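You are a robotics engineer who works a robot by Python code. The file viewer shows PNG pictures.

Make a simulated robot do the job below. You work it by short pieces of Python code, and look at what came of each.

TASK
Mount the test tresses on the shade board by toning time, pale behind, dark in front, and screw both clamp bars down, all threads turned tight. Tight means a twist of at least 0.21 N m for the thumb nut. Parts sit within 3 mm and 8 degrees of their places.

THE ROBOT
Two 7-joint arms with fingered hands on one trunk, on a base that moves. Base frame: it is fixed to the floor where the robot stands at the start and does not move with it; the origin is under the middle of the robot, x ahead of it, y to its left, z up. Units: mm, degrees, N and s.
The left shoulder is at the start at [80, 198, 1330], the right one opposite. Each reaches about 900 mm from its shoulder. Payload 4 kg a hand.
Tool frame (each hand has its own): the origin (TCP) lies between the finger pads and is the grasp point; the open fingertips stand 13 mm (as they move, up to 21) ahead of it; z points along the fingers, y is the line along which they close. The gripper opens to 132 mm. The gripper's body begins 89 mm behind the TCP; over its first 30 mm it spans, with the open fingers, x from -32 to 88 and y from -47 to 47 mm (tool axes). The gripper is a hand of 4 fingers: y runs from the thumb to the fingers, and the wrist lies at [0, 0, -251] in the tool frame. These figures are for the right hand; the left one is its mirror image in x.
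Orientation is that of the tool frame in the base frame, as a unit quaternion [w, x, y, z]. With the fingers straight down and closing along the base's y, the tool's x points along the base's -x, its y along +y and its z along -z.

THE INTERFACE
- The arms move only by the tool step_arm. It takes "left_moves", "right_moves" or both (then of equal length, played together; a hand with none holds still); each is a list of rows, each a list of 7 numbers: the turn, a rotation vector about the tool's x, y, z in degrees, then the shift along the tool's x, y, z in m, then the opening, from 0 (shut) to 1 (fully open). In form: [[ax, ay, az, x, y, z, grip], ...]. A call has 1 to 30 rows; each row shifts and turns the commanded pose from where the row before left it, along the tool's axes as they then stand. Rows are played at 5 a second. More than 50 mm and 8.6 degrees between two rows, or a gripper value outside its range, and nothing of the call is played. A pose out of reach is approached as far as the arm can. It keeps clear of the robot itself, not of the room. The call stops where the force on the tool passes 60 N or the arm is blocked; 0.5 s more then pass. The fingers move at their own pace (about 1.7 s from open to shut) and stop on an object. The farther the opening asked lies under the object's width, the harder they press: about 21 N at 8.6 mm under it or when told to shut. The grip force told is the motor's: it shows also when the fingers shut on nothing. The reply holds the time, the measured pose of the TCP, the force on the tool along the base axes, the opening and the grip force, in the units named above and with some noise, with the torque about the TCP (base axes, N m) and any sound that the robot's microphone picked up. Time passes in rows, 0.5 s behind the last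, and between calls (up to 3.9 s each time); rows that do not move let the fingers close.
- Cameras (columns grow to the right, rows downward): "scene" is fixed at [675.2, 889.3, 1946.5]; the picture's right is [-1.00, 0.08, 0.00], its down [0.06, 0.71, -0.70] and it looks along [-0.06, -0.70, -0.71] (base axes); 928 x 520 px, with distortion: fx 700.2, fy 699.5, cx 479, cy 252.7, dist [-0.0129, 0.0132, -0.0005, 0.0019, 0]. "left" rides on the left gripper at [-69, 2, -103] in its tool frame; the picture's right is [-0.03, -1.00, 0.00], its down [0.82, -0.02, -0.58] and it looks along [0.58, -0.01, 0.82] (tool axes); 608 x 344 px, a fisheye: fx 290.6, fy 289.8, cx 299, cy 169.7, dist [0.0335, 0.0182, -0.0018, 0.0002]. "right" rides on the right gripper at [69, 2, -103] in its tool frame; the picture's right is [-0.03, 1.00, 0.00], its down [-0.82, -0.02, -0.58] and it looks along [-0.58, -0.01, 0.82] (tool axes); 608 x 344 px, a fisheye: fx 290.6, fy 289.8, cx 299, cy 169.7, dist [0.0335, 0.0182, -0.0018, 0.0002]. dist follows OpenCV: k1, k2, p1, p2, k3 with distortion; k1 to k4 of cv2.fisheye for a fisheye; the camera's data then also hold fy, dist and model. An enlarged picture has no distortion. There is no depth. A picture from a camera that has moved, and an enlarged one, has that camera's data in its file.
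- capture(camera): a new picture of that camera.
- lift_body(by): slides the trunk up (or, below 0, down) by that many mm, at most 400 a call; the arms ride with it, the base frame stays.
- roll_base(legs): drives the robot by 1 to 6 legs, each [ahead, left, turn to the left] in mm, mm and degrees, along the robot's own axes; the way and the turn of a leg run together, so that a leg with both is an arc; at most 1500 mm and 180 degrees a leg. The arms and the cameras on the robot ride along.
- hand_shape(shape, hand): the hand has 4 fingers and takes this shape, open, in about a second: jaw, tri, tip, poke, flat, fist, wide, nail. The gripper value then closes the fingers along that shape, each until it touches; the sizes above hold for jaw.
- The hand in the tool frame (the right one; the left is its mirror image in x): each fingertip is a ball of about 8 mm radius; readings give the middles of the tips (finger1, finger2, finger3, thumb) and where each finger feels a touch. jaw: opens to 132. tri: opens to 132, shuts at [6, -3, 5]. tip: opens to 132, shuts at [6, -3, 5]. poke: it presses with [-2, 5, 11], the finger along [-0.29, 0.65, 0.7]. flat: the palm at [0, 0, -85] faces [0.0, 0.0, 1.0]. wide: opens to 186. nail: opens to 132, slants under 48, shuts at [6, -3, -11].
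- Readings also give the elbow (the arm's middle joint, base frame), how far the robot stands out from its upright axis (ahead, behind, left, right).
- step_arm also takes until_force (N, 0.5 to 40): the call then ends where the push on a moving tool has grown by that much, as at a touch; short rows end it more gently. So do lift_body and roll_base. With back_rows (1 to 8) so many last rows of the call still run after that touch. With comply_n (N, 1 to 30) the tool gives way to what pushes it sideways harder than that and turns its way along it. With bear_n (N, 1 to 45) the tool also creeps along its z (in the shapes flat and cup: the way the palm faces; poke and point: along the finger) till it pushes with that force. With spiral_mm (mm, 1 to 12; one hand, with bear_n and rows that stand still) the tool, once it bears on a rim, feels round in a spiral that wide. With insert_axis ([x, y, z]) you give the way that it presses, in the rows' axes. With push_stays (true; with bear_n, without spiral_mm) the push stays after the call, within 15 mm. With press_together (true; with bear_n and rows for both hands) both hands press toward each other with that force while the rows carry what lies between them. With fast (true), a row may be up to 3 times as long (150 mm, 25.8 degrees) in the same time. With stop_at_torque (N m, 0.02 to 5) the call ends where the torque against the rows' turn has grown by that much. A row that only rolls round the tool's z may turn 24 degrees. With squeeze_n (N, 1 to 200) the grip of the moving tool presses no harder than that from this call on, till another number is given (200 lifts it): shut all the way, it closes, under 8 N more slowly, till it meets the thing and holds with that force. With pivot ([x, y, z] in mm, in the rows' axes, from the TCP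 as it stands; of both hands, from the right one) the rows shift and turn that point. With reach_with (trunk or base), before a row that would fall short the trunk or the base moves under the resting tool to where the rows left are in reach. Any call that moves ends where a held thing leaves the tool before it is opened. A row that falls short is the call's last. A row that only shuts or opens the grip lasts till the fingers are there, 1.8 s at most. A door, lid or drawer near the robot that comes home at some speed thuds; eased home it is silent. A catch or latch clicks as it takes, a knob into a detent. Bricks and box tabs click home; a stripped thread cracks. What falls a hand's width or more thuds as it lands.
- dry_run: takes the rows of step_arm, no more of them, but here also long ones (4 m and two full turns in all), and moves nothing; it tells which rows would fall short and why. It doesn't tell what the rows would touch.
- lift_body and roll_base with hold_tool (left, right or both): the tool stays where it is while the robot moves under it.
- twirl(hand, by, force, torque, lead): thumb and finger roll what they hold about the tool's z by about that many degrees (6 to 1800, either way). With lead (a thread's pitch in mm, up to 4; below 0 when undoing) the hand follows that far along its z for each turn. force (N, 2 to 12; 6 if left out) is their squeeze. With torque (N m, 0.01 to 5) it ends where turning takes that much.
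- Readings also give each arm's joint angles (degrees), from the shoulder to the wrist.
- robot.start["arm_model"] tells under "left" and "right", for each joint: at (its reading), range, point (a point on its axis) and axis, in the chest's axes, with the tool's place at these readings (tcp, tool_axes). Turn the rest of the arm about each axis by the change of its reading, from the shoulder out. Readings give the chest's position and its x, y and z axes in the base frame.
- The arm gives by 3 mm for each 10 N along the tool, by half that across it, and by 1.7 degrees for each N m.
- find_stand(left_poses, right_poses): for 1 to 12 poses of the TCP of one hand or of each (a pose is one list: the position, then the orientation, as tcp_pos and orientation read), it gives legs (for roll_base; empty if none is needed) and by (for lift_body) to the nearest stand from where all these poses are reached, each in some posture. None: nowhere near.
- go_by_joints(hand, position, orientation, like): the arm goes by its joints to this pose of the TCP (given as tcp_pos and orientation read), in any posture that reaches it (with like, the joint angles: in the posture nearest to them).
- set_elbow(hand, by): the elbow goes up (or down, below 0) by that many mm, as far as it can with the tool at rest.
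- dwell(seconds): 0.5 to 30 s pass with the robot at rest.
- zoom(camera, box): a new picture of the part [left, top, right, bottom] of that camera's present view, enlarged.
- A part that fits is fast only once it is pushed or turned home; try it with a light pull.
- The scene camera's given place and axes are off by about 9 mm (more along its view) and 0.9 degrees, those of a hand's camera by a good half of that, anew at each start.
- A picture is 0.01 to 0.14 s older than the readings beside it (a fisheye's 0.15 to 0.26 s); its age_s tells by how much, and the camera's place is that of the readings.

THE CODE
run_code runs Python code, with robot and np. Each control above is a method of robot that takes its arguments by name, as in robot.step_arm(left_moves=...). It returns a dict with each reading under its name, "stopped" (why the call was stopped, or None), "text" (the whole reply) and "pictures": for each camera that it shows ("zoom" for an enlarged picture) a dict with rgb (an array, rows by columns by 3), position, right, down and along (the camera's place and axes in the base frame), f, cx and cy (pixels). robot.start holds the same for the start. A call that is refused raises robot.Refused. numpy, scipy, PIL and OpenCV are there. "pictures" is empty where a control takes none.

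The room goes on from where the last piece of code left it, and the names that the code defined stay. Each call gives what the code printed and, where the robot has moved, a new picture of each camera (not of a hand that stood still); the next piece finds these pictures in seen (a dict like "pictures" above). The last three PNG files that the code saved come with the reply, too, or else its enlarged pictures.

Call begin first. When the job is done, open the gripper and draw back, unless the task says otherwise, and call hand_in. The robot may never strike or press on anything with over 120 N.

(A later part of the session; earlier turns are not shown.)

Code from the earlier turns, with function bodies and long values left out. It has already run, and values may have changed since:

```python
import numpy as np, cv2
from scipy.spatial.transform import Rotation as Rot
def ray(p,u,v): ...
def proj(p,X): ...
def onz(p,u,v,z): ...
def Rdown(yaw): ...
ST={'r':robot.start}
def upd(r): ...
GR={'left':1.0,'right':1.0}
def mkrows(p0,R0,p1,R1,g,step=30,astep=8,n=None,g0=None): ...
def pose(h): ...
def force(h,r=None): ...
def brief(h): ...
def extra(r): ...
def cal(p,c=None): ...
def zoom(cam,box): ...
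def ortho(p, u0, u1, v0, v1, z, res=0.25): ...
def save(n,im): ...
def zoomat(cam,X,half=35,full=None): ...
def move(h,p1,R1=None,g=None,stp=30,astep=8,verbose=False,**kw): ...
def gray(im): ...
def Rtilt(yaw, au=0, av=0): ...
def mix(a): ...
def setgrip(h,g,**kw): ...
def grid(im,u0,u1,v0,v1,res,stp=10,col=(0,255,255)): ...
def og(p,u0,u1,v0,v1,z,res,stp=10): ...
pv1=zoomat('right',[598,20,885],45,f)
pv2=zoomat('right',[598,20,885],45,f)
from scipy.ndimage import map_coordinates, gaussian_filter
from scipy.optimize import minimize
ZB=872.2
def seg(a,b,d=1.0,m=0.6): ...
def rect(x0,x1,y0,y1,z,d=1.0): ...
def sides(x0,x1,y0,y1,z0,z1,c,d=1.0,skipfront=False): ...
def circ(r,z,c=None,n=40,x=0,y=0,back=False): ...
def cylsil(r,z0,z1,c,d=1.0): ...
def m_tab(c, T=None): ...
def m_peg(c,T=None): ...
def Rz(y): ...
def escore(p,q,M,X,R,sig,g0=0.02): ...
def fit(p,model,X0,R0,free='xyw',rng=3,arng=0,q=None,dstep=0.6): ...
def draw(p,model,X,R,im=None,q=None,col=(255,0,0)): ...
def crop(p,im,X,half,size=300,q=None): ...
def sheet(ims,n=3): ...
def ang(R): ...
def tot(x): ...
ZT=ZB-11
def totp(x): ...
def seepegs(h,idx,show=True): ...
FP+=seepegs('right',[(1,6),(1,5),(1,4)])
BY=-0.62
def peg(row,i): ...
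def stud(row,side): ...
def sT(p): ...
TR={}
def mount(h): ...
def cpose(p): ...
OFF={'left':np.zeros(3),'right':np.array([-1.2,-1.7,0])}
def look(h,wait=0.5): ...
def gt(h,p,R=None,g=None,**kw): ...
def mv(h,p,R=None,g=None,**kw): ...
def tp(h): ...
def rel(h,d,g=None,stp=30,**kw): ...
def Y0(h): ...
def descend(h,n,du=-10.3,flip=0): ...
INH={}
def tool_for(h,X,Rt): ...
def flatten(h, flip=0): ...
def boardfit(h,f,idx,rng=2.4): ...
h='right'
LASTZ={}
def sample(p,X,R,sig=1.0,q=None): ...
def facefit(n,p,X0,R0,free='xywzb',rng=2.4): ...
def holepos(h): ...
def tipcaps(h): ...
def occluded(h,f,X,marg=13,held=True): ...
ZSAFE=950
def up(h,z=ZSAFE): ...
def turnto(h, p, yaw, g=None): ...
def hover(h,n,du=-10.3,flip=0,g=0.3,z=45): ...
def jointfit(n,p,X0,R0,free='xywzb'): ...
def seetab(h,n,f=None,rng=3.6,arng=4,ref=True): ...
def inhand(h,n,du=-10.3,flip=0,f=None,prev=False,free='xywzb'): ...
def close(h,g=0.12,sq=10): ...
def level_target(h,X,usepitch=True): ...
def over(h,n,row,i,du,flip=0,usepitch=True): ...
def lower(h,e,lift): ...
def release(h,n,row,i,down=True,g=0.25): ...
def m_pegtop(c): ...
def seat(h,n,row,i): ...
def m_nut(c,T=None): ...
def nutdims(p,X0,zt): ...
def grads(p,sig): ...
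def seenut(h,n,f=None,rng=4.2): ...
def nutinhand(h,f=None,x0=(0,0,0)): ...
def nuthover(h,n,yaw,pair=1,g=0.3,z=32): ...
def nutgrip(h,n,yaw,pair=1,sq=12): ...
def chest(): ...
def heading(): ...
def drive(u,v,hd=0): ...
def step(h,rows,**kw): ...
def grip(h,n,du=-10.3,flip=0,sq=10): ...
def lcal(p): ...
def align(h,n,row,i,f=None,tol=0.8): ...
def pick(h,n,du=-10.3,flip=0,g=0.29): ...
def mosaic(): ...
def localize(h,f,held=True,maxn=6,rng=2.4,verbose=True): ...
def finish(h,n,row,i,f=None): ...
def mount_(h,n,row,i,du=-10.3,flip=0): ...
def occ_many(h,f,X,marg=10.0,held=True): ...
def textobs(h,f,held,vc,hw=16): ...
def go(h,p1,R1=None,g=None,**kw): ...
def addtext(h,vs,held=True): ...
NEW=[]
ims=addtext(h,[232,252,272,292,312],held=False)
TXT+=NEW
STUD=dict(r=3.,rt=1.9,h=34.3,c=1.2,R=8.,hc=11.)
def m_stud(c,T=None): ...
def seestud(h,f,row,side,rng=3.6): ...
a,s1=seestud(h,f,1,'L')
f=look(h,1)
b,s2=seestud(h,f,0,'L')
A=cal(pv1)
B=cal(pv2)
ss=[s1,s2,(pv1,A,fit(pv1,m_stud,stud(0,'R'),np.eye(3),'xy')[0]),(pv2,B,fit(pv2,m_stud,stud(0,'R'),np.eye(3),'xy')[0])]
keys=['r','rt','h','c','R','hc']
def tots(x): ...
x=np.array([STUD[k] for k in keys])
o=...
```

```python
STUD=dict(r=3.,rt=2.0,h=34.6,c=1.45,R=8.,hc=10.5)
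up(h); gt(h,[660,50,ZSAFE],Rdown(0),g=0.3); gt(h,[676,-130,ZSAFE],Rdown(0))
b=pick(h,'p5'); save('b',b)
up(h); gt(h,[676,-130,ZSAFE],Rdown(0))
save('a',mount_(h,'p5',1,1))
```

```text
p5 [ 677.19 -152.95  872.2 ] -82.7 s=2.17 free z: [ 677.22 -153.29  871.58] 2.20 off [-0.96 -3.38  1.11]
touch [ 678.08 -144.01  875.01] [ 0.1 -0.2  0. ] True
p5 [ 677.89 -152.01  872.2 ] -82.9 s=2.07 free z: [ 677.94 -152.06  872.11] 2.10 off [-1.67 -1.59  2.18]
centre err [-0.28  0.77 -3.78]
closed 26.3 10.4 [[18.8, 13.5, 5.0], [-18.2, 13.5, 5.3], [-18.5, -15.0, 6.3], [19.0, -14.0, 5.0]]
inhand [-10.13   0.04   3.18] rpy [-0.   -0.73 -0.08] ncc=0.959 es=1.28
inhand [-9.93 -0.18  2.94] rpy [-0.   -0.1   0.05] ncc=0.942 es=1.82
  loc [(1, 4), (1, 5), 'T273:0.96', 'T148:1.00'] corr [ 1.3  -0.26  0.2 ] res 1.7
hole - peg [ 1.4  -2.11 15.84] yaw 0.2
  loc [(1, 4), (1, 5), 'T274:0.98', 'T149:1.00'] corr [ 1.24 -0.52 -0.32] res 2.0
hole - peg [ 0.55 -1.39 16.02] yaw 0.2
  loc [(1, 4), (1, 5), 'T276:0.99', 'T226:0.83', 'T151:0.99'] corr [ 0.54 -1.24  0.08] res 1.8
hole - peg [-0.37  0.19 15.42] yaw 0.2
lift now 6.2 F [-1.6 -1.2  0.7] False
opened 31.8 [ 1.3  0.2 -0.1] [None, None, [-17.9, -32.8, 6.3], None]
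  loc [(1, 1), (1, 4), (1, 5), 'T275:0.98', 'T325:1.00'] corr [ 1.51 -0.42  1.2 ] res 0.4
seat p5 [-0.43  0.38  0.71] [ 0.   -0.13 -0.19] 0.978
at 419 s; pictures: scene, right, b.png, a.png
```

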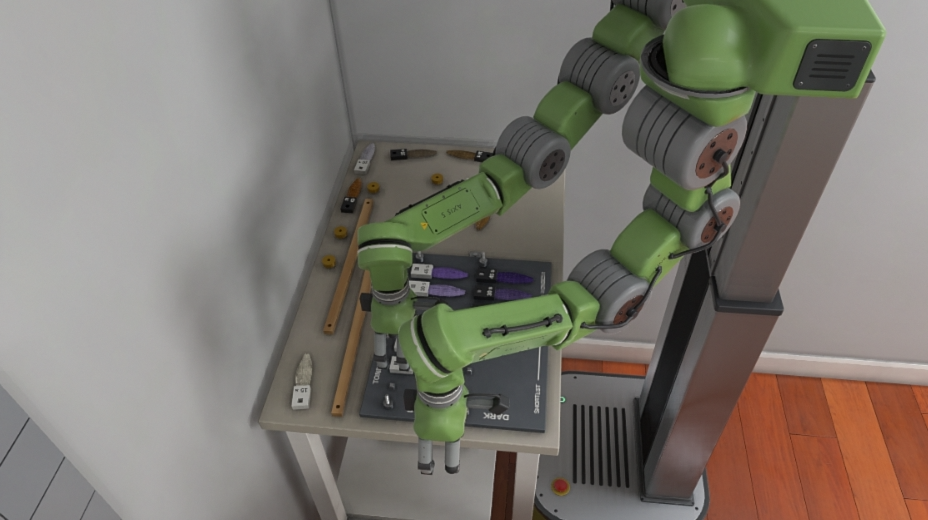

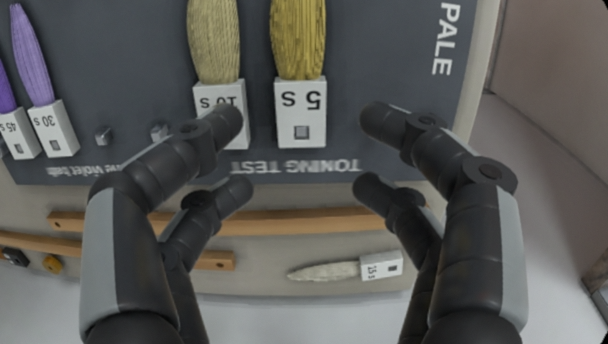

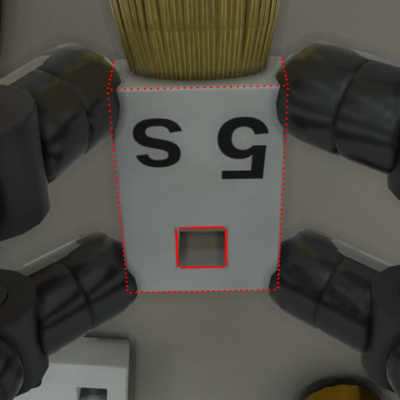

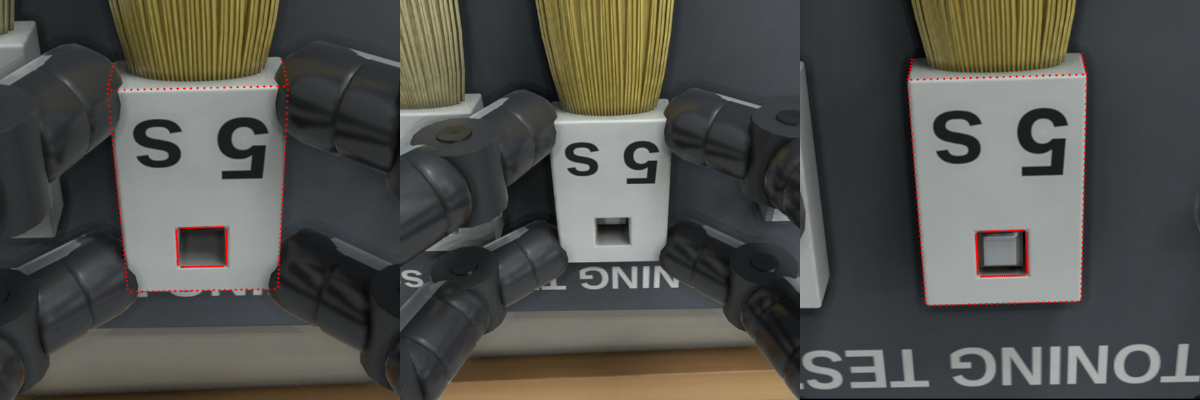

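```python
up(h); gt(h,[660,50,ZSAFE],Rdown(0),g=0.3); gt(h,[620,-170,ZSAFE],Rdown(0))
b=pick(h,'d5'); save('b',b)
up(h); gt(h,[620,-150,ZSAFE],Rdown(0))
save('a',mount_(h,'d5',0,1))
```

```text
d5 [ 605.42 -199.77  872.2 ] -99.3 s=1.50 free z: [ 605.23 -200.34  871.  ] 1.56 off [-2.42 -1.61  2.02]
touch [ 606.45 -191.42  876.62] [-0.2  0.3  1. ] True
d5 [ 606.44 -200.06  872.2 ] -100.1 s=1.47 free z: [ 606.57 -199.44  873.04] 1.49 off [-0.36 -1.45 -1.42]
centre err [ 0.08  1.9  -0.98]
closed 26.1 9.8 [[18.4, 13.9, 5.1], [-18.5, 14.1, 4.3], [-17.3, -14.1, 4.0], [18.8, -13.6, 4.3]]
inhand [-12.29  -0.3    3.12] rpy [-0.   -0.9  -0.97] ncc=0.966 es=1.64
inhand [-13.76  -0.4    5.11] rpy [-0.   -0.7  -1.41] ncc=0.976 es=1.70
  loc [(0, 4), (1, 1), (1, 2), (1, 0), (0, 5)] corr [ 0.48  0.85 -0.55] res 1.2
hole - peg [ 2.35 -0.88 12.27] yaw -0.3
  loc [(0, 4), (1, 1), (1, 0), (1, 2), (0, 5)] corr [ 1.72 -0.42  0.19] res 0.7
hole - peg [ 0.97 -0.09 12.41] yaw -0.3
  loc [(0, 4), (1, 1), (1, 0), (1, 2), (0, 5)] corr [ 2.09 -0.28  0.69] res 0.6
hole - peg [ 0.14 -0.07 12.72] yaw -0.3
right p [591.39 278.23 890.5 ] yaw 0.5 z [0.002, -0.002, -1.0] F [ 0.5 -0.1 -0.1] T [-0.02 -0.02 -0.01] gap 25.2 gf 9.5 stop stopped in row 11 (right hand): the force on the tool changed by as much as was asked; the commanded pose now lies on the row's line, as far along as the tool got
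   > right_touch: [[18.3, 14.1, 5.0], [-17.9, 14.2, 4.4], [-17.9, -13.0, 5.0], [18.1, -13.5, 5.2]]
   > stopped in row 11 (right hand): the force on the tool changed by as much as was asked; the commanded pose now lies on the row's line, as far along as the tool got
lift now 2.8 F [ 0.5 -0.1 -0.1] True
opened 30.3 [-0.  -0.3  0. ] None
  loc [(0, 1), (0, 4), (1, 1), (1, 2), (1, 0), (0, 5)] corr [ 1.78 -0.34 -0.38] res 0.7
seat d5 [-0.7   0.31  0.88] [ 0.   -0.04 -0.43] 0.957
at 457 s; pictures: scene, right, b.png, a.png
```

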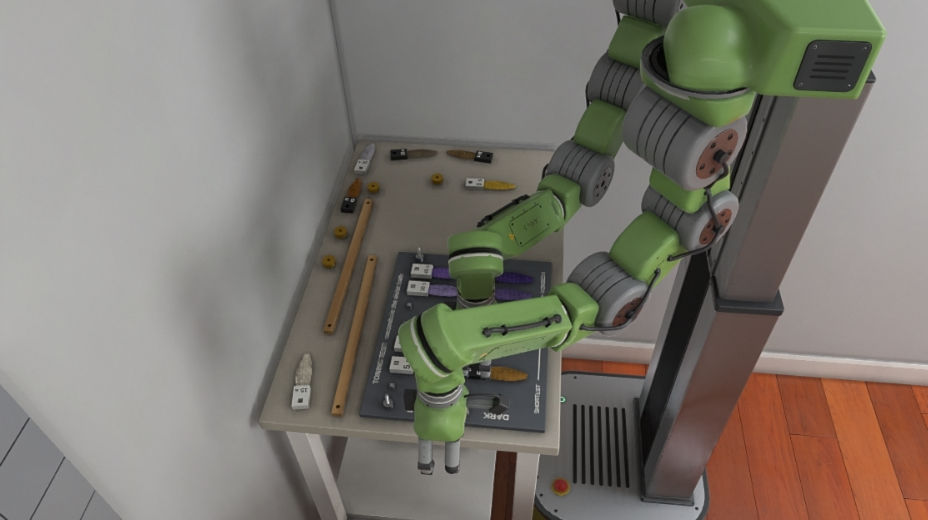

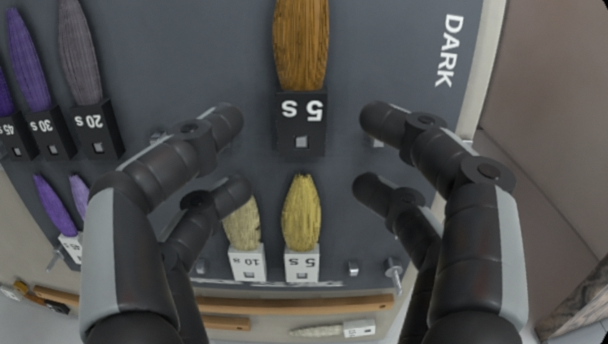

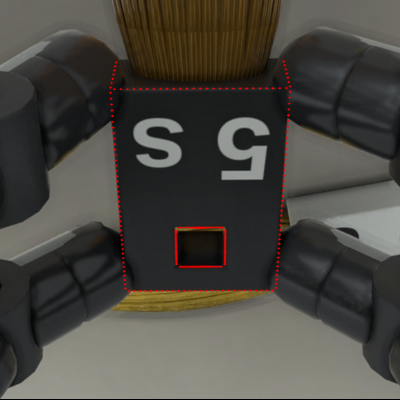

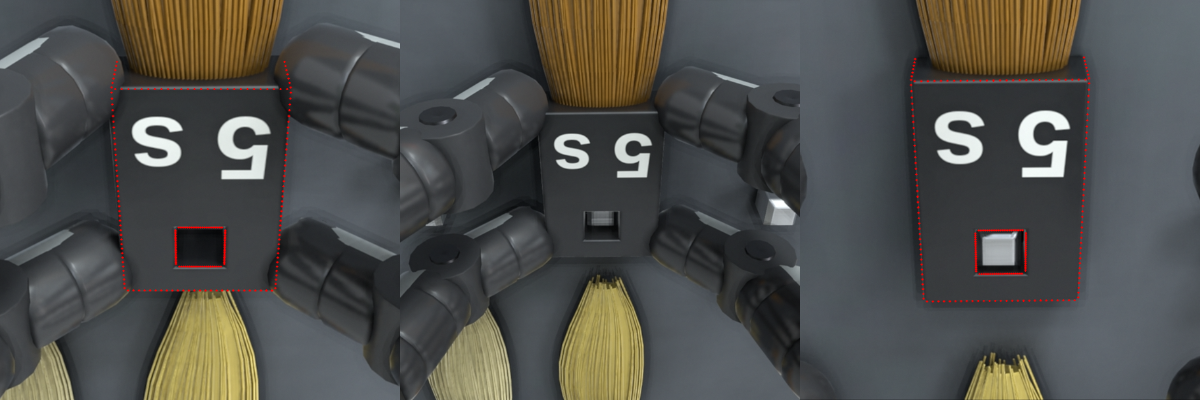

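```python
def graspR(h,w,pitch,flip=0): return Rz(w)@Rot.from_euler('y',-pitch,degrees=True).as_matrix()@Rdown(Y0(h)+flip)
def graspP(h,X,w,pitch,dup=-16.5,dz=-2.3):
    R=graspR(h,w,pitch); return X+Rz(w)@np.array([dup,0,dz])-R@np.array([18*(1 if h=='right' else -1),0,5.]),R
def dry(h,p,R):
    p0,R0=pose(h); rows=mkrows(p0,R0,np.array(p,float)-OFF[h],R,GR[h],40,8)[:30]
    t=robot.dry_run(**{h+'_moves':rows})['text']; return [l for l in t.split('\n') if 'fingertips' not in l]
up(h)
for pitch in (0,8,12,16):
    t,R=graspP(h,peg(1,0)+[0,0,11],BY,pitch); print(pitch,t,dry(h,t,R))
print(chest())
```

```text
0 [739.08 320.74 885.9 ] ['right hand would fall short: row 5 (row 5: the arm is stretched; short by 31.0 mm and 0.0 degrees; the last pose is in reach with the trunk moved by -100.0 mm; with reach_with the robot looks for a place from which the rows are in reach)']
8 [738.21 320.75 888.36] ['right hand would fall short: row 5 (row 5: the arm is stretched; short by 8.0 mm and 0.0 degrees; the last pose is in reach with the trunk moved by -50.0 mm; with reach_with the robot looks for a place from which the rows are in reach)']
12 [737.65 320.75 889.53] ['every row is in reach']
16 [737.   320.76 890.67] ['every row is in reach']
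[ 251.14   56.97 1403.3 ]
at 458 s; pictures: scene, right
```

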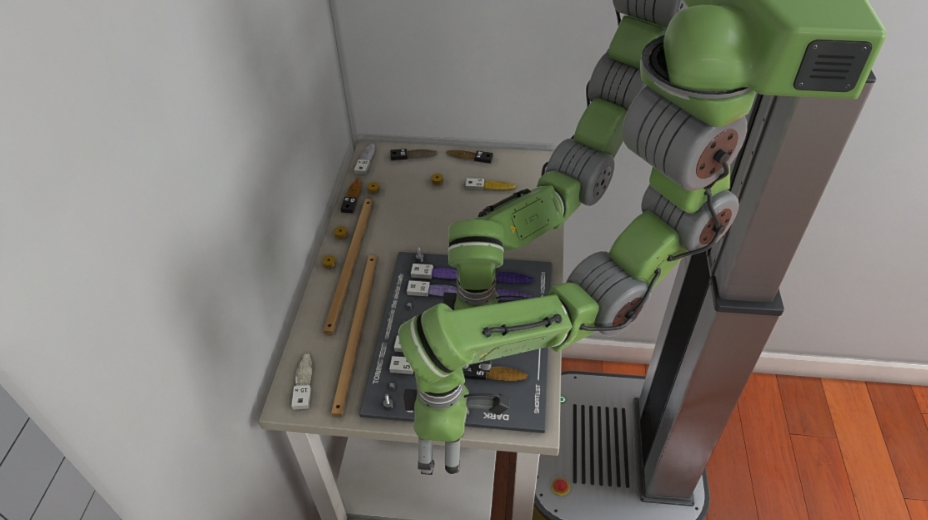

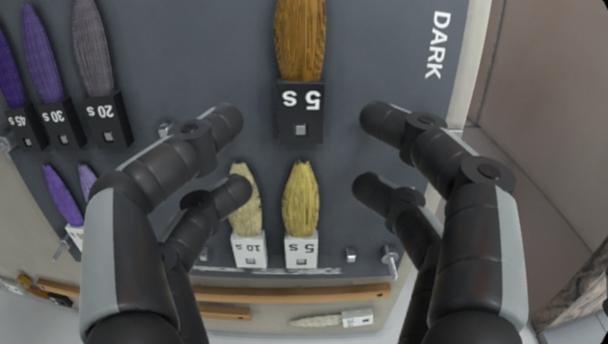

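```python
def inhand(h,n,du=-10.3,flip=0,f=None,prev=False,free='xywzb'):
    f=f or look(h); t,R=cpose(f)
    if prev: xl,Rl=INH[h]
    else:
        Rl=Rdown(Y0(h)+flip).T; xl=Rl@np.array([-du,0,-3.0])
    X0=t+R@xl; R0=R@Rl
    p=zoomat(h,X0-R0[:,0]*10,34,f); LASTZ[h]=p
    X,Rr,s=facefit(n,p,X0,R0,'xywz')
    X,Rr,s,es=jointfit(n,p,X,Rr,free)
    # blend the depth along the ray with the known grip height
    x=R.T@(X-t); c=mount(h); zf=x[2]; zb=0.4*zf+0.6*xl[2]; x=c+(x-c)*(zb-c[2])/(zf-c[2])
    INH[h]=(x,R.T@Rr)
    print('inhand',x,'zfit %.1f'%zf,'rpy',Rot.from_matrix(Rdown(Y0(h)+flip)@INH[h][1]).as_euler('xyz',degrees=True),'ncc=%.3f es=%.2f'%(s,es))
    return crop(p,draw(p,m_tab,X,Rr),X-Rr[:,0]*10,34,400)
def pick1(h,n,pitch,g=0.29,dup=-16.5):
    X,w=TR[n]; t,R=graspP(h,X,w,pitch,dup)
    up(h); turnto(h,[t[0],t[1],ZSAFE],w+Y0(h),g); gt(h,t+[0,0,30],R)
    a=seetab(h,n); X,w=TR[n]; t,R=graspP(h,X,w,pitch,dup)
    gt(h,t+[0,0,6],R,stp=10); rel(h,[0,0,-10],stp=1.5,until_force=2.5)
    seetab(h,n,rng=1.8,arng=0,ref=False); X,w=TR[n]; t,R=graspP(h,X,w,pitch,dup); e=t-tp(h); print('centre err',e)
    if abs(e[2])>2.5: raise RuntimeError('touch height odd')
    if np.hypot(*e[:2])>1.3:
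        rel(h,[e[0],e[1],1.0]); rel(h,[0,0,-4],stp=1,until_force=2.5)
    if force(h)[2]<1.5: rel(h,[0,0,-0.6])
    close(h,g=0.07,sq=12)
    INH[h]=(R.T@(X-t-[0,0,0.5]),R.T@Rz(w))
    rel(h,[0,0,16],stp=8); rel(h,[0,0,30])
    return np.hstack([a,inhand(h,n,prev=True)])
r=upd(robot.lift_body(by=-35,hold_tool='both')); extra(r); print(chest())
gt(h,[650,0,ZSAFE],Rdown(0),g=0.3)
save('a',pick1(h,'p0',12,dup=-16))
```

```text
[ 249.43   56.86 1375.6 ]
p0 [ 654.66 -245.36  872.2 ] 1.5 s=2.22 free z: [ 654.83 -245.35  871.91] 2.23 off [ 0.04 -2.14  1.54]
right p [ 656.06 -243.06  879.  ] yaw 1.2 z [0.211, 0.007, -0.977] F [-0.6 -0.3  1.6] T [ 0.02  0.02 -0.03] gap 39.0 gf 0.0 stop stopped in row 5 (right hand): the force on the tool changed by as much as was asked; the commanded pose now lies on the row's line, as far along as the tool got
   > right_touch: [[23.0, 26.0, 14.6], -, -, [24.0, -29.9, 13.5]]
   > stopped in row 5 (right hand): the force on the tool changed by as much as was asked; the commanded pose now lies on the row's line, as far along as the tool got
p0 [ 652.86 -246.26  872.2 ] 0.9 s=1.63 free z: [ 655.14 -246.56  869.86] 2.13 off [-0.78 -2.27  0.54]
centre err [ 0.46 -0.8  -1.3 ]
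closed 23.2 5.0 [[19.0, 14.7, 5.5], None, None, [19.3, -14.0, 5.1]]
inhand [2.18 0.95 6.7 ] zfit 6.9 rpy [ 0.31 10.7   1.47] ncc=0.961 es=1.44
at 472 s; pictures: scene, right, a.png
```

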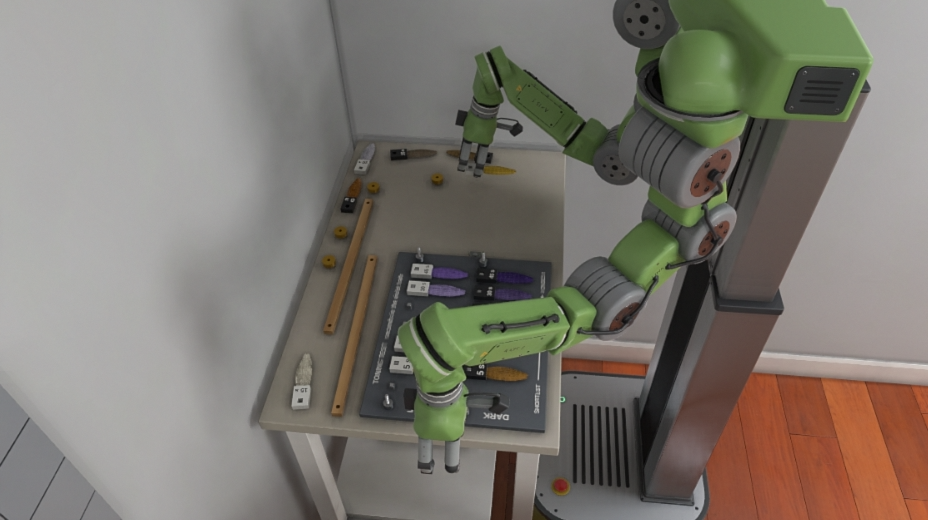

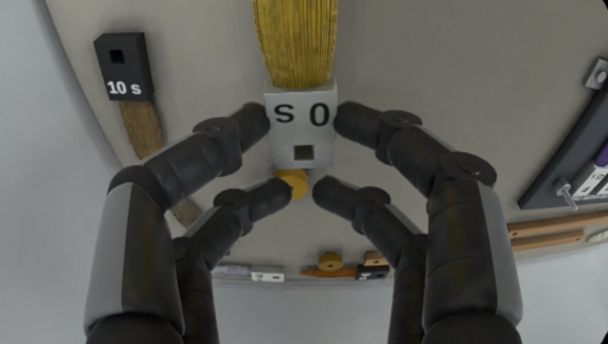

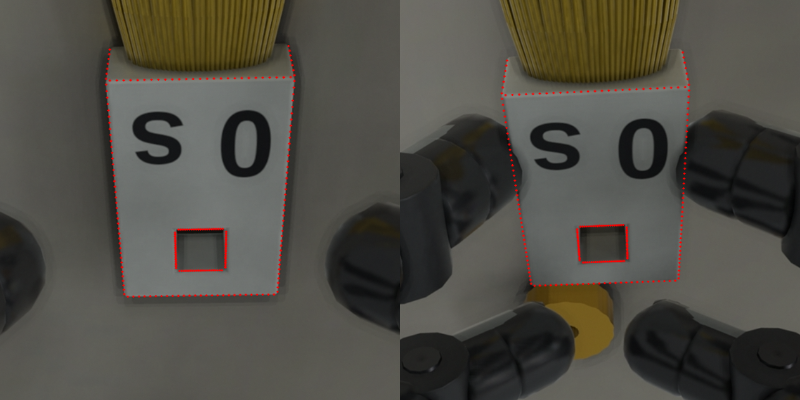

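```python
brief(h); r=step(h,[[0,0,0,0,0,0,0.04]]*2,squeeze_n=12); brief(h); print(r.get('right_touch'))
def over(h,n,row,i,du=None,flip=0,usepitch=True):
    X=peg(row,i)+[0,0,10+4+11]
    t,R=level_target(h,X,usepitch)
    up(h); gt(h,[t[0],t[1],ZSAFE],R); gt(h,t+[0,0,15],R); gt(h,t,R,stp=8)
    f=look(h); im=inhand(h,n,f=f,prev=True)
    if usepitch:
        t,R2=level_target(h,X,True)
        if np.degrees(Rot.from_matrix(R.T@R2).magnitude())>1.5: gt(h,t,R2); f=look(h)
    return im,f
def release(h,n,row,i,down=True,g=0.25):
    if down: r=step(h,mkrows(*pose(h),pose(h)[0]+[0,0,-3.5],pose(h)[1],GR[h],1),until_force=2.5)
    r=setgrip(h,g); print('opened',r[h+'_finger_gap'],force(h).round(1),r.get(h+'_touch'))
    rel(h,[0,0,12],stp=6); rel(h,[0,0,28]); setgrip(h,0.36)
    return seat(h,n,row,i)
im=inhand(h,'p0',prev=True)
up(h); gt(h,[680,100,ZSAFE])
save('a',mount_(h,'p0',1,0,1.5))
```

```text
right p [ 656.62 -241.13  924.9 ] yaw 1.2 z [0.211, 0.007, -0.977] F [-0.3  1.1  0.3] T [-0.01 -0.02  0.  ] gap 24.5 gf 5.2 stop None
right p [ 656.6  -241.03  924.9 ] yaw 1.2 z [0.211, 0.007, -0.977] F [-0.3 -0.7  0.5] T [-0.    0.01  0.01] gap 24.5 gf 4.9 stop None
[[17.9, 12.8, 5.0], None, None, [19.1, -13.9, 5.5]]
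inhand [2.11 1.02 6.7 ] zfit 6.7 rpy [ 0.32 10.74  1.53] ncc=0.962 es=1.45
inhand [2.24 0.94 6.86] zfit 7.1 rpy [0.21 9.21 0.92] ncc=0.943 es=1.99
  loc [(1, 2), (1, 3), 'T321:0.98', 'T196:0.95'] corr [ 1.96 -1.87  0.03] res 2.2
hole - peg [ 1.26 -0.03 12.61] yaw -0.0
  loc [(1, 2), (1, 3), 'T321:0.98', 'T196:0.94'] corr [ 2.16 -1.82 -0.3 ] res 1.9
hole - peg [ 1.1   0.27 11.98] yaw -0.0
  loc [(1, 2), (1, 3), 'T319:0.98', 'T194:0.99'] corr [ 0.64 -0.78  0.1 ] res 2.0
hole - peg [-0.35 -0.72 12.39] yaw -0.0
lift now 3.6 F [-1.6  0.7  0.3] False
opened 31.6 [ 0.7 -0.1  0. ] None
  loc [(1, 0), (1, 2), (1, 3), (1, 4), 'T319:0.99', 'T269:0.99', 'T194:0.99'] corr [ 1.91 -0.15 -0.35] res 1.9
seat p0 [-0.67 -0.46  1.1 ] [-0.   -0.17 -0.47] 0.981
at 491 s; pictures: scene, right, a.png
```

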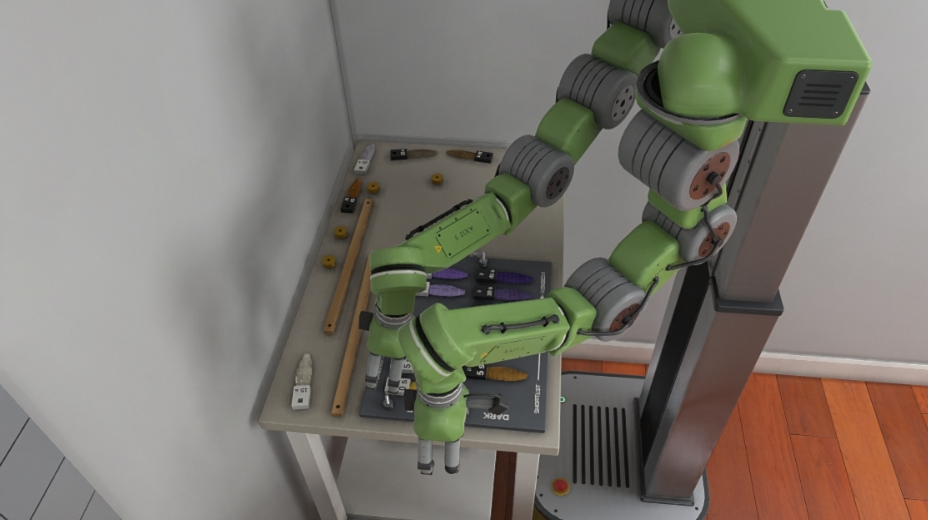

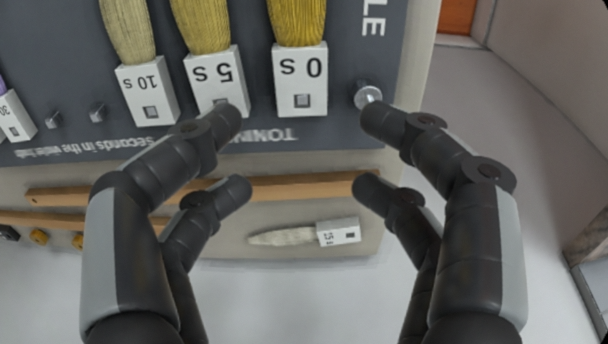

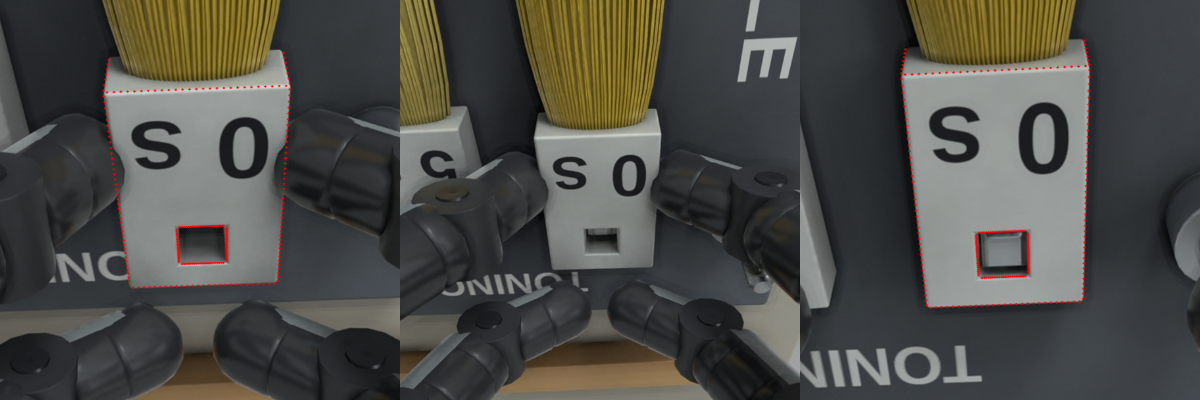

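```python
up(h); gt(h,[700,100,ZSAFE],Rtilt(0,10),g=1.0); gt(h,[760,-240,ZSAFE+10],Rtilt(0,20))
f1=look(h,1); w1=zoomat(h,np.array([968,-412,930.]),110,f1)
gt(h,[860,-160,ZSAFE+10],Rtilt(-45,15,-15))
f2=look(h,1); w2=zoomat(h,np.array([968,-412,930.]),110,f2)
def stretch(im):
    g=gray(im); lo,hi=np.percentile(g,[3,97]); return np.clip((im.astype(float)-lo)/(hi-lo)*255,0,255).astype(np.uint8)
save('a',np.hstack([stretch(w1['rgb']),stretch(w2['rgb'])])); save('b',f1['rgb'])
```

```text
at 501 s; pictures: scene, right, a.png, b.png
```

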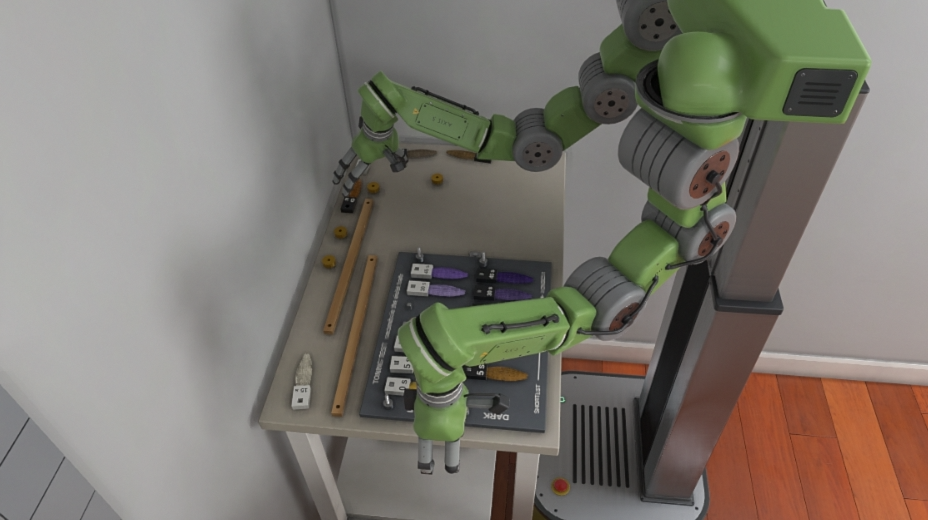

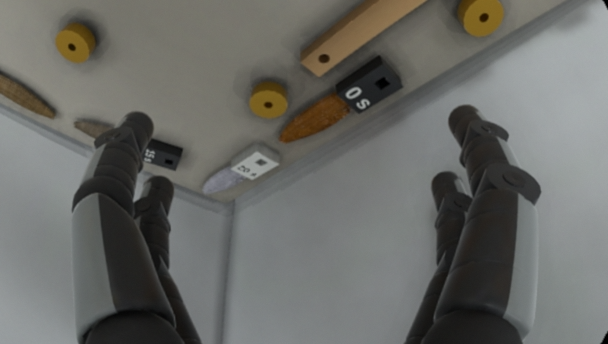

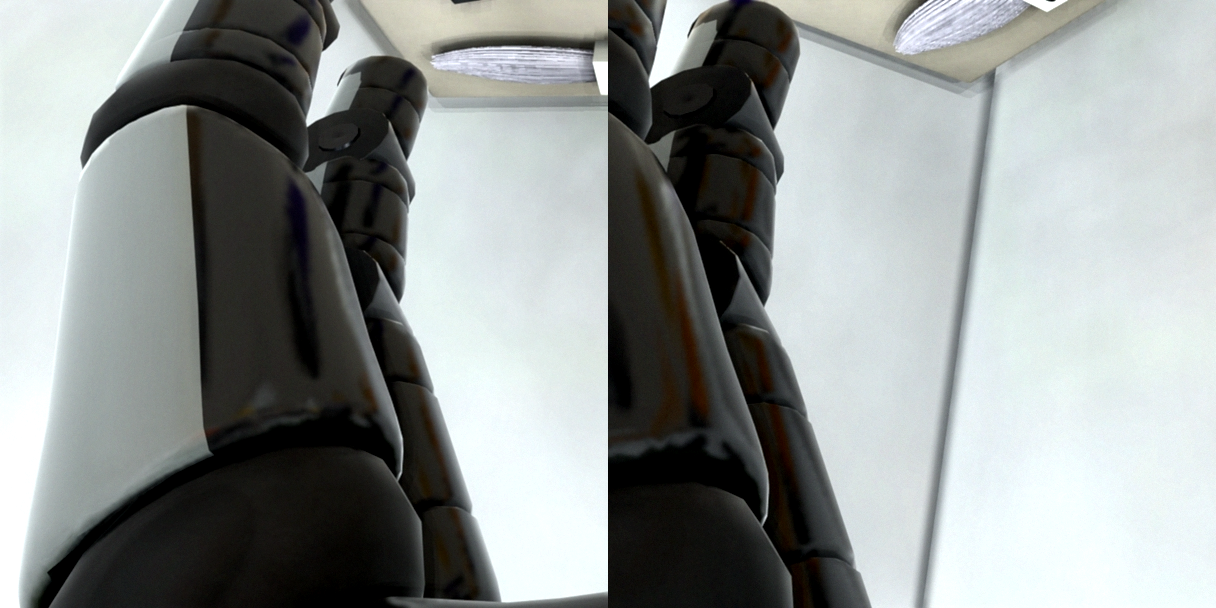

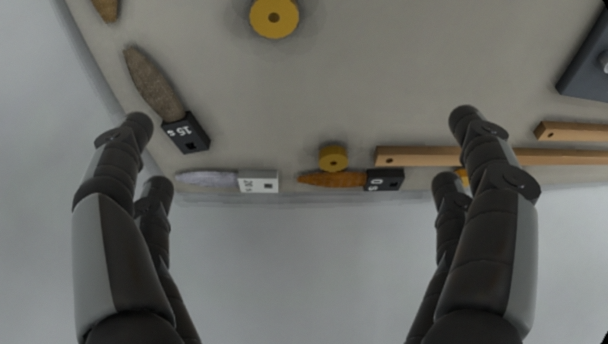

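```python
gt(h,[760,-240,ZSAFE+10],Rtilt(0,20)); gt(h,[660,-290,ZSAFE+10],Rtilt(-12,25))
f3=look(h,1); w3=zoomat(h,np.array([968,-412,930.]),110,f3)
def cornerline(w,rows):
    g=gaussian_filter(gray(w['rgb']),2); q=cal(w); out=[]
    for z in rows:
        u,v=proj(q,[968,-412,z])[0]; v=int(v); 
        if not 0<=v<608: continue
        seg_=g[v,int(u)-45:int(u)+45]; k=np.argmin(seg_-gaussian_filter(seg_,12))+int(u)-45
        o,d=ray(q,k,v); out.append((o[:2],d[:2]/np.linalg.norm(d[:2])))
    return out
Ls=cornerline(w2,[890,910,930,950,970])+cornerline(w3,[890,910,930,950,970])
A_=np.array([[-d[1],d[0]] for o,d in Ls]); b_=np.array([a@o for a,(o,d) in zip(A_,Ls)]); x=np.linalg.lstsq(A_,b_,rcond=None)[0]; print(x,A_@x-b_)
print('table corner',onz(cal(w2),362,83,ZT))
save('a',stretch(w3['rgb']))
```

```text
[ 973.13 -411.93] [-0.1  -0.08  0.19 -0.17  0.16 -0.14 -0.3  -0.03  0.27  0.2 ]
table corner [ 952.05 -392.67  861.2 ]
at 505 s; pictures: scene, right, a.png
```

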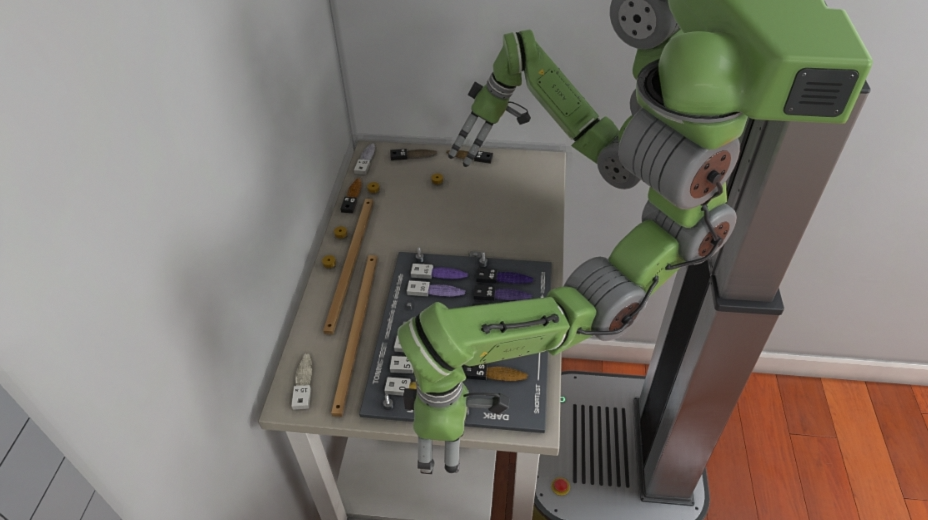

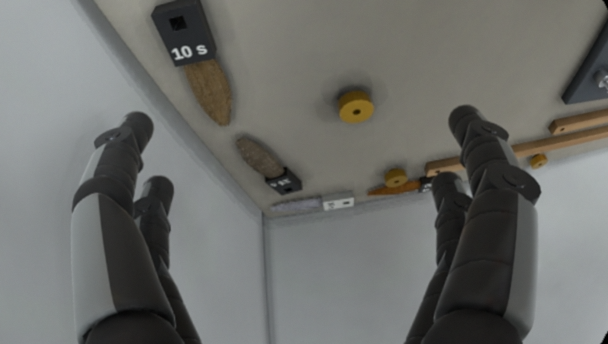

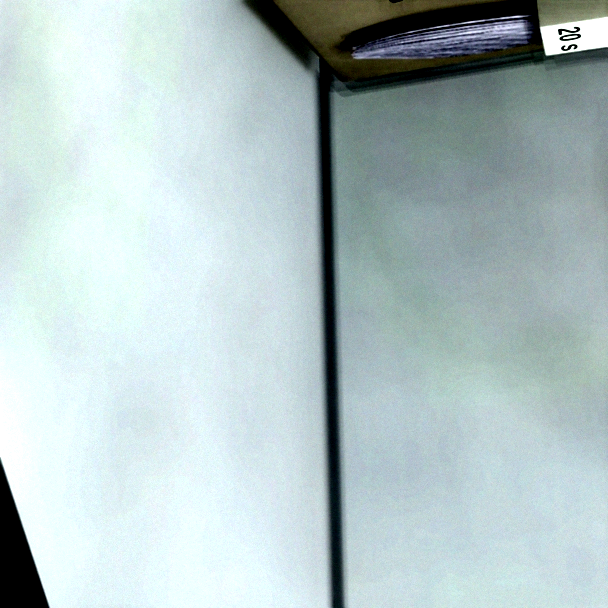

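```python
def dragprep(h,n,yaw,g=0.06):
    X,w=TR[n]; R=Rdown(yaw); c=X-Rz(w)[:,0]*10.3+R[:,0]*18*(1 if h=='right' else -1)
    up(h); turnto(h,[c[0],c[1],ZSAFE],yaw,0.45); gt(h,[c[0],c[1],ZT+60],R)
    a=seetab(h,n); X,w=TR[n]; c=X-Rz(w)[:,0]*10.3+R[:,0]*18*(1 if h=='right' else -1)
    setgrip(h,g,squeeze_n=200); gt(h,[c[0],c[1],ZB+13+7],R,stp=10)
    r=step(h,mkrows(*pose(h),pose(h)[0]+[0,0,-10],pose(h)[1],GR[h],1.5),until_force=2.5)
    print('touch',tp(h),force(h).round(1),r.get(h+'_touch')); return a
def drag(h,d,dyaw=0,bear=4):
    p,R=pose(h); pv=np.array([-18*(1 if h=='right' else -1),0,0.]); c=p+R@pv; R1=Rz(dyaw)@R
    r=step(h,mkrows(p,R,c+np.array([d[0],d[1],0])-R1@pv,R1,GR[h],3,2),bear_n=bear); brief(h); extra(r); return r
gt(h,[650,-270,ZSAFE],Rdown(-20),g=0.45)
a=dragprep(h,'d10',-98)
drag(h,[-4,36])
save('a',np.hstack([a,cv2.resize(zoom(h,[210,80,390,260])['rgb'],(400,400))])); print(ST['r']['right_joint angles'])
```

```text
d10 [ 622.58 -346.59  872.2 ] 172.2 s=1.88 free z: [ 622.49 -347.06  871.34] 1.94 off [-2.77 -1.8   0.24]
touch [ 635.06 -331.68  886.74] [0.2 0.6 1. ] [None, [-18.4, 9.9, 14.1], [-22.6, -10.7, 14.2], None]
right p [ 633.83 -292.59  886.7 ] yaw -98.0 z [0.0, -0.003, -1.0] F [-0.2 -0.4  3.3] T [-0.08 -0.04  0.04] gap 8.1 gf 0.0 stop None
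   > right_touch: [-, [-17.9, 10.9, 14.3], [-20.5, -11.1, 13.6], -]
[26.4, -9.0, 20.2, 100.4, 121.7, 145.6, 103.2]
at 519 s; pictures: scene, right, a.png
```

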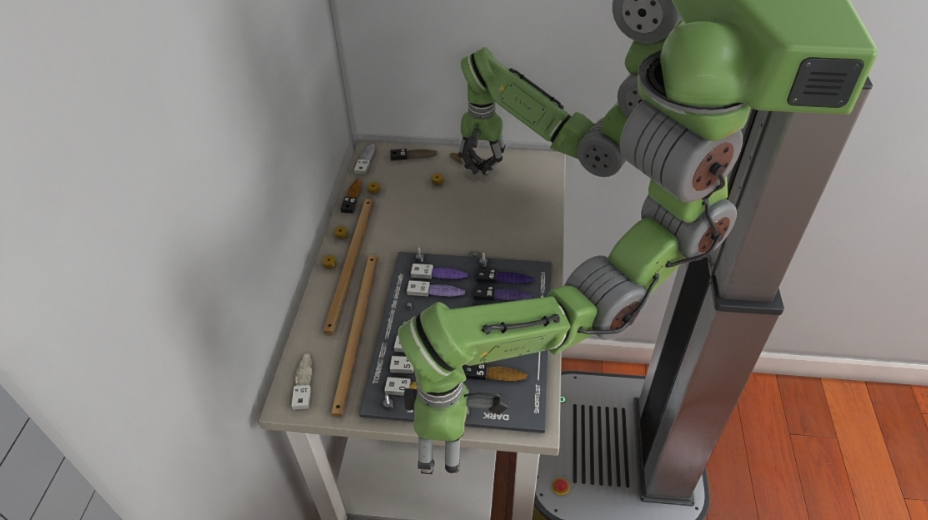

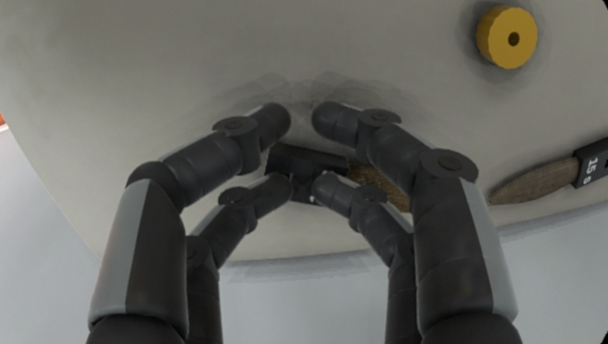

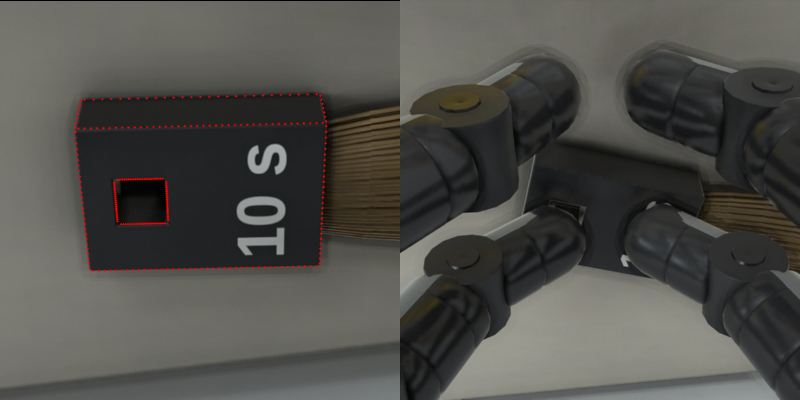

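```python
def finddrag(h,n,w,arng=24):
    p,R=pose(h); c=tp(h)+R[:,0]*(-18)*(1 if h=='right' else -1)
    rel(h,[0,0,12],stp=6); rel(h,[0,0,30],g=0.5); setgrip(h,0.5)
    f=look(h); c[2]=ZB; p=zoomat(h,c,45,f); q=cal(p); best=(-1,)
    for ww in np.arange(w-arng,w+arng+.1,3):
        R=Rz(ww); M=m_tab(R.T@(q['position']-c))[::3]
        for dx in np.arange(-12,12.1,1.5):
            for dy in np.arange(-12,12.1,1.5):
                X=c+[dx,dy,0]+R[:,0]*10.3; s=escore(p,q,M,X,R,5.0)
                if s>best[0]: best=(s,X,ww)
    TR[n]=(best[1],best[2]); return seetab(h,n,f,rng=1.8,arng=2)
drag(h,[-6,30],-15)
save('a',finddrag(h,'d10',135))
```

```text
right p [ 630.57 -264.31  885.3 ] yaw -112.7 z [-0.003, -0.003, -1.0] F [-0.3 -0.9  3.5] T [-0.05  0.06 -0.03] gap 8.0 gf 0.2 stop None
   > right_touch: [-, [-17.7, 10.8, 13.8], [-18.5, -10.0, 14.1], -]
d10 [ 615.63 -279.39  872.2 ] 139.4 s=1.52 free z: [ 615.35 -279.88  871.22] 1.56 off [-1.67 -1.51  1.  ]
at 524 s; pictures: scene, right, a.png
```

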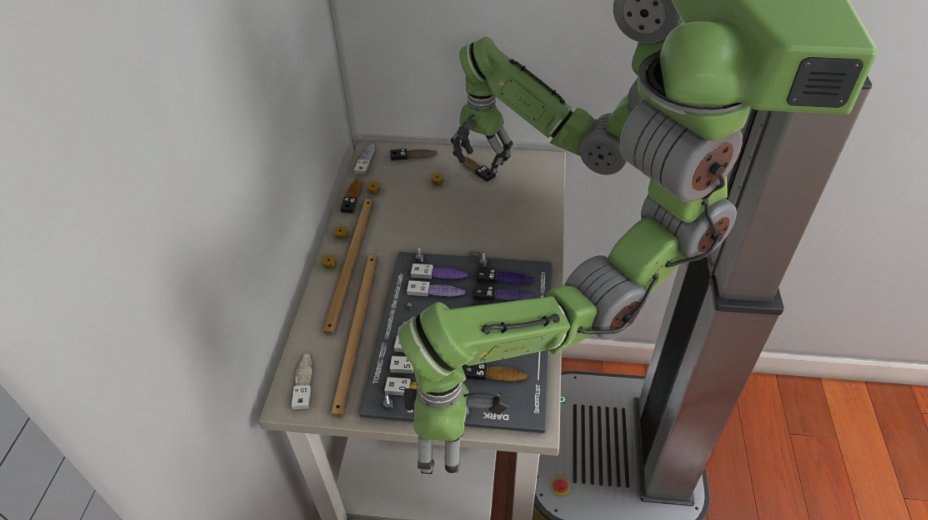

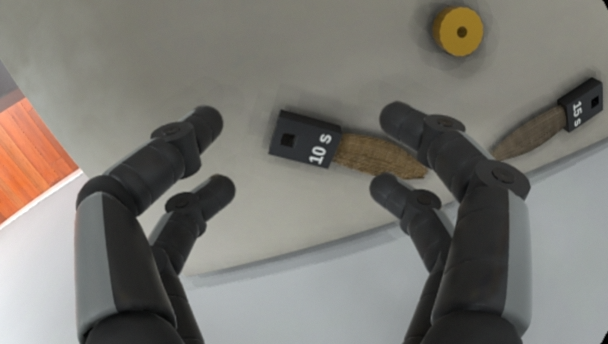

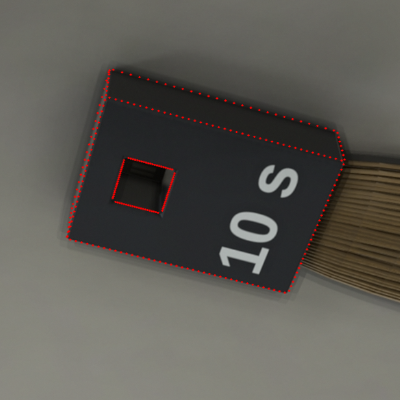

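```python
up(h); gt(h,[623,-270,ZSAFE],Rdown(0),g=0.29)
b=pick(h,'d10'); save('b',b)
up(h); gt(h,[620,-150,ZSAFE],Rdown(30))
save('a',mount_(h,'d10',0,2))
```

```text
d10 [ 616.72 -281.29  872.2 ] 138.9 s=1.57 free z: [ 615.82 -280.56  870.37] 1.77 off [-0.45 -3.02  3.05]
touch [ 623.19 -287.72  877.75] [-0.   0.6  1.2] True
d10 [ 615.99 -281.07  872.2 ] 139.1 s=1.56 free z: [ 616.9  -281.66  873.69] 1.57 off [-0.8  -1.78 -1.11]
centre err [ 1.95 -1.67 -1.39]
closed 26.6 10.0 [[17.6, 13.4, 4.6], [-18.8, 13.8, 5.1], [-17.9, -13.6, 5.1], [18.4, -15.4, 4.7]]
inhand [-13.14  -0.37   3.16] zfit 3.4 rpy [0.   0.21 0.24] ncc=0.941 es=1.83
inhand [-13.93  -0.67   3.11] zfit 3.0 rpy [0.   0.05 0.21] ncc=0.976 es=1.65
  loc [(0, 5), (1, 2), (1, 1), (1, 3), (0, 6)] corr [ 1.26  0.09 -0.84] res 0.4
hole - peg [ 1.27  0.04 14.14] yaw -0.4
  loc [(0, 5), (1, 2), (1, 1), (1, 3), (0, 6)] corr [ 1.34  0.   -0.85] res 0.4
hole - peg [ 1.34  0.05 14.13] yaw -0.4
  loc [(0, 5), (1, 2), (1, 1), (1, 3), (0, 6)] corr [1.25 0.35 0.07] res 0.4
hole - peg [ 0.02 -0.14 14.56] yaw -0.4
lift now 5.8 F [-0.4  0.   0.4] False
opened 29.6 [-0.6 -0.3  0. ] None
  loc [(0, 2), (0, 5), (1, 2), (1, 1), (1, 3), (1, 4)] corr [ 0.73 -0.07 -0.01] res 0.4
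seat d10 [ 0.1  -0.14 -0.22] [ 0.    0.81 -1.71] 0.966
at 559 s; pictures: scene, right, b.png, a.png
```

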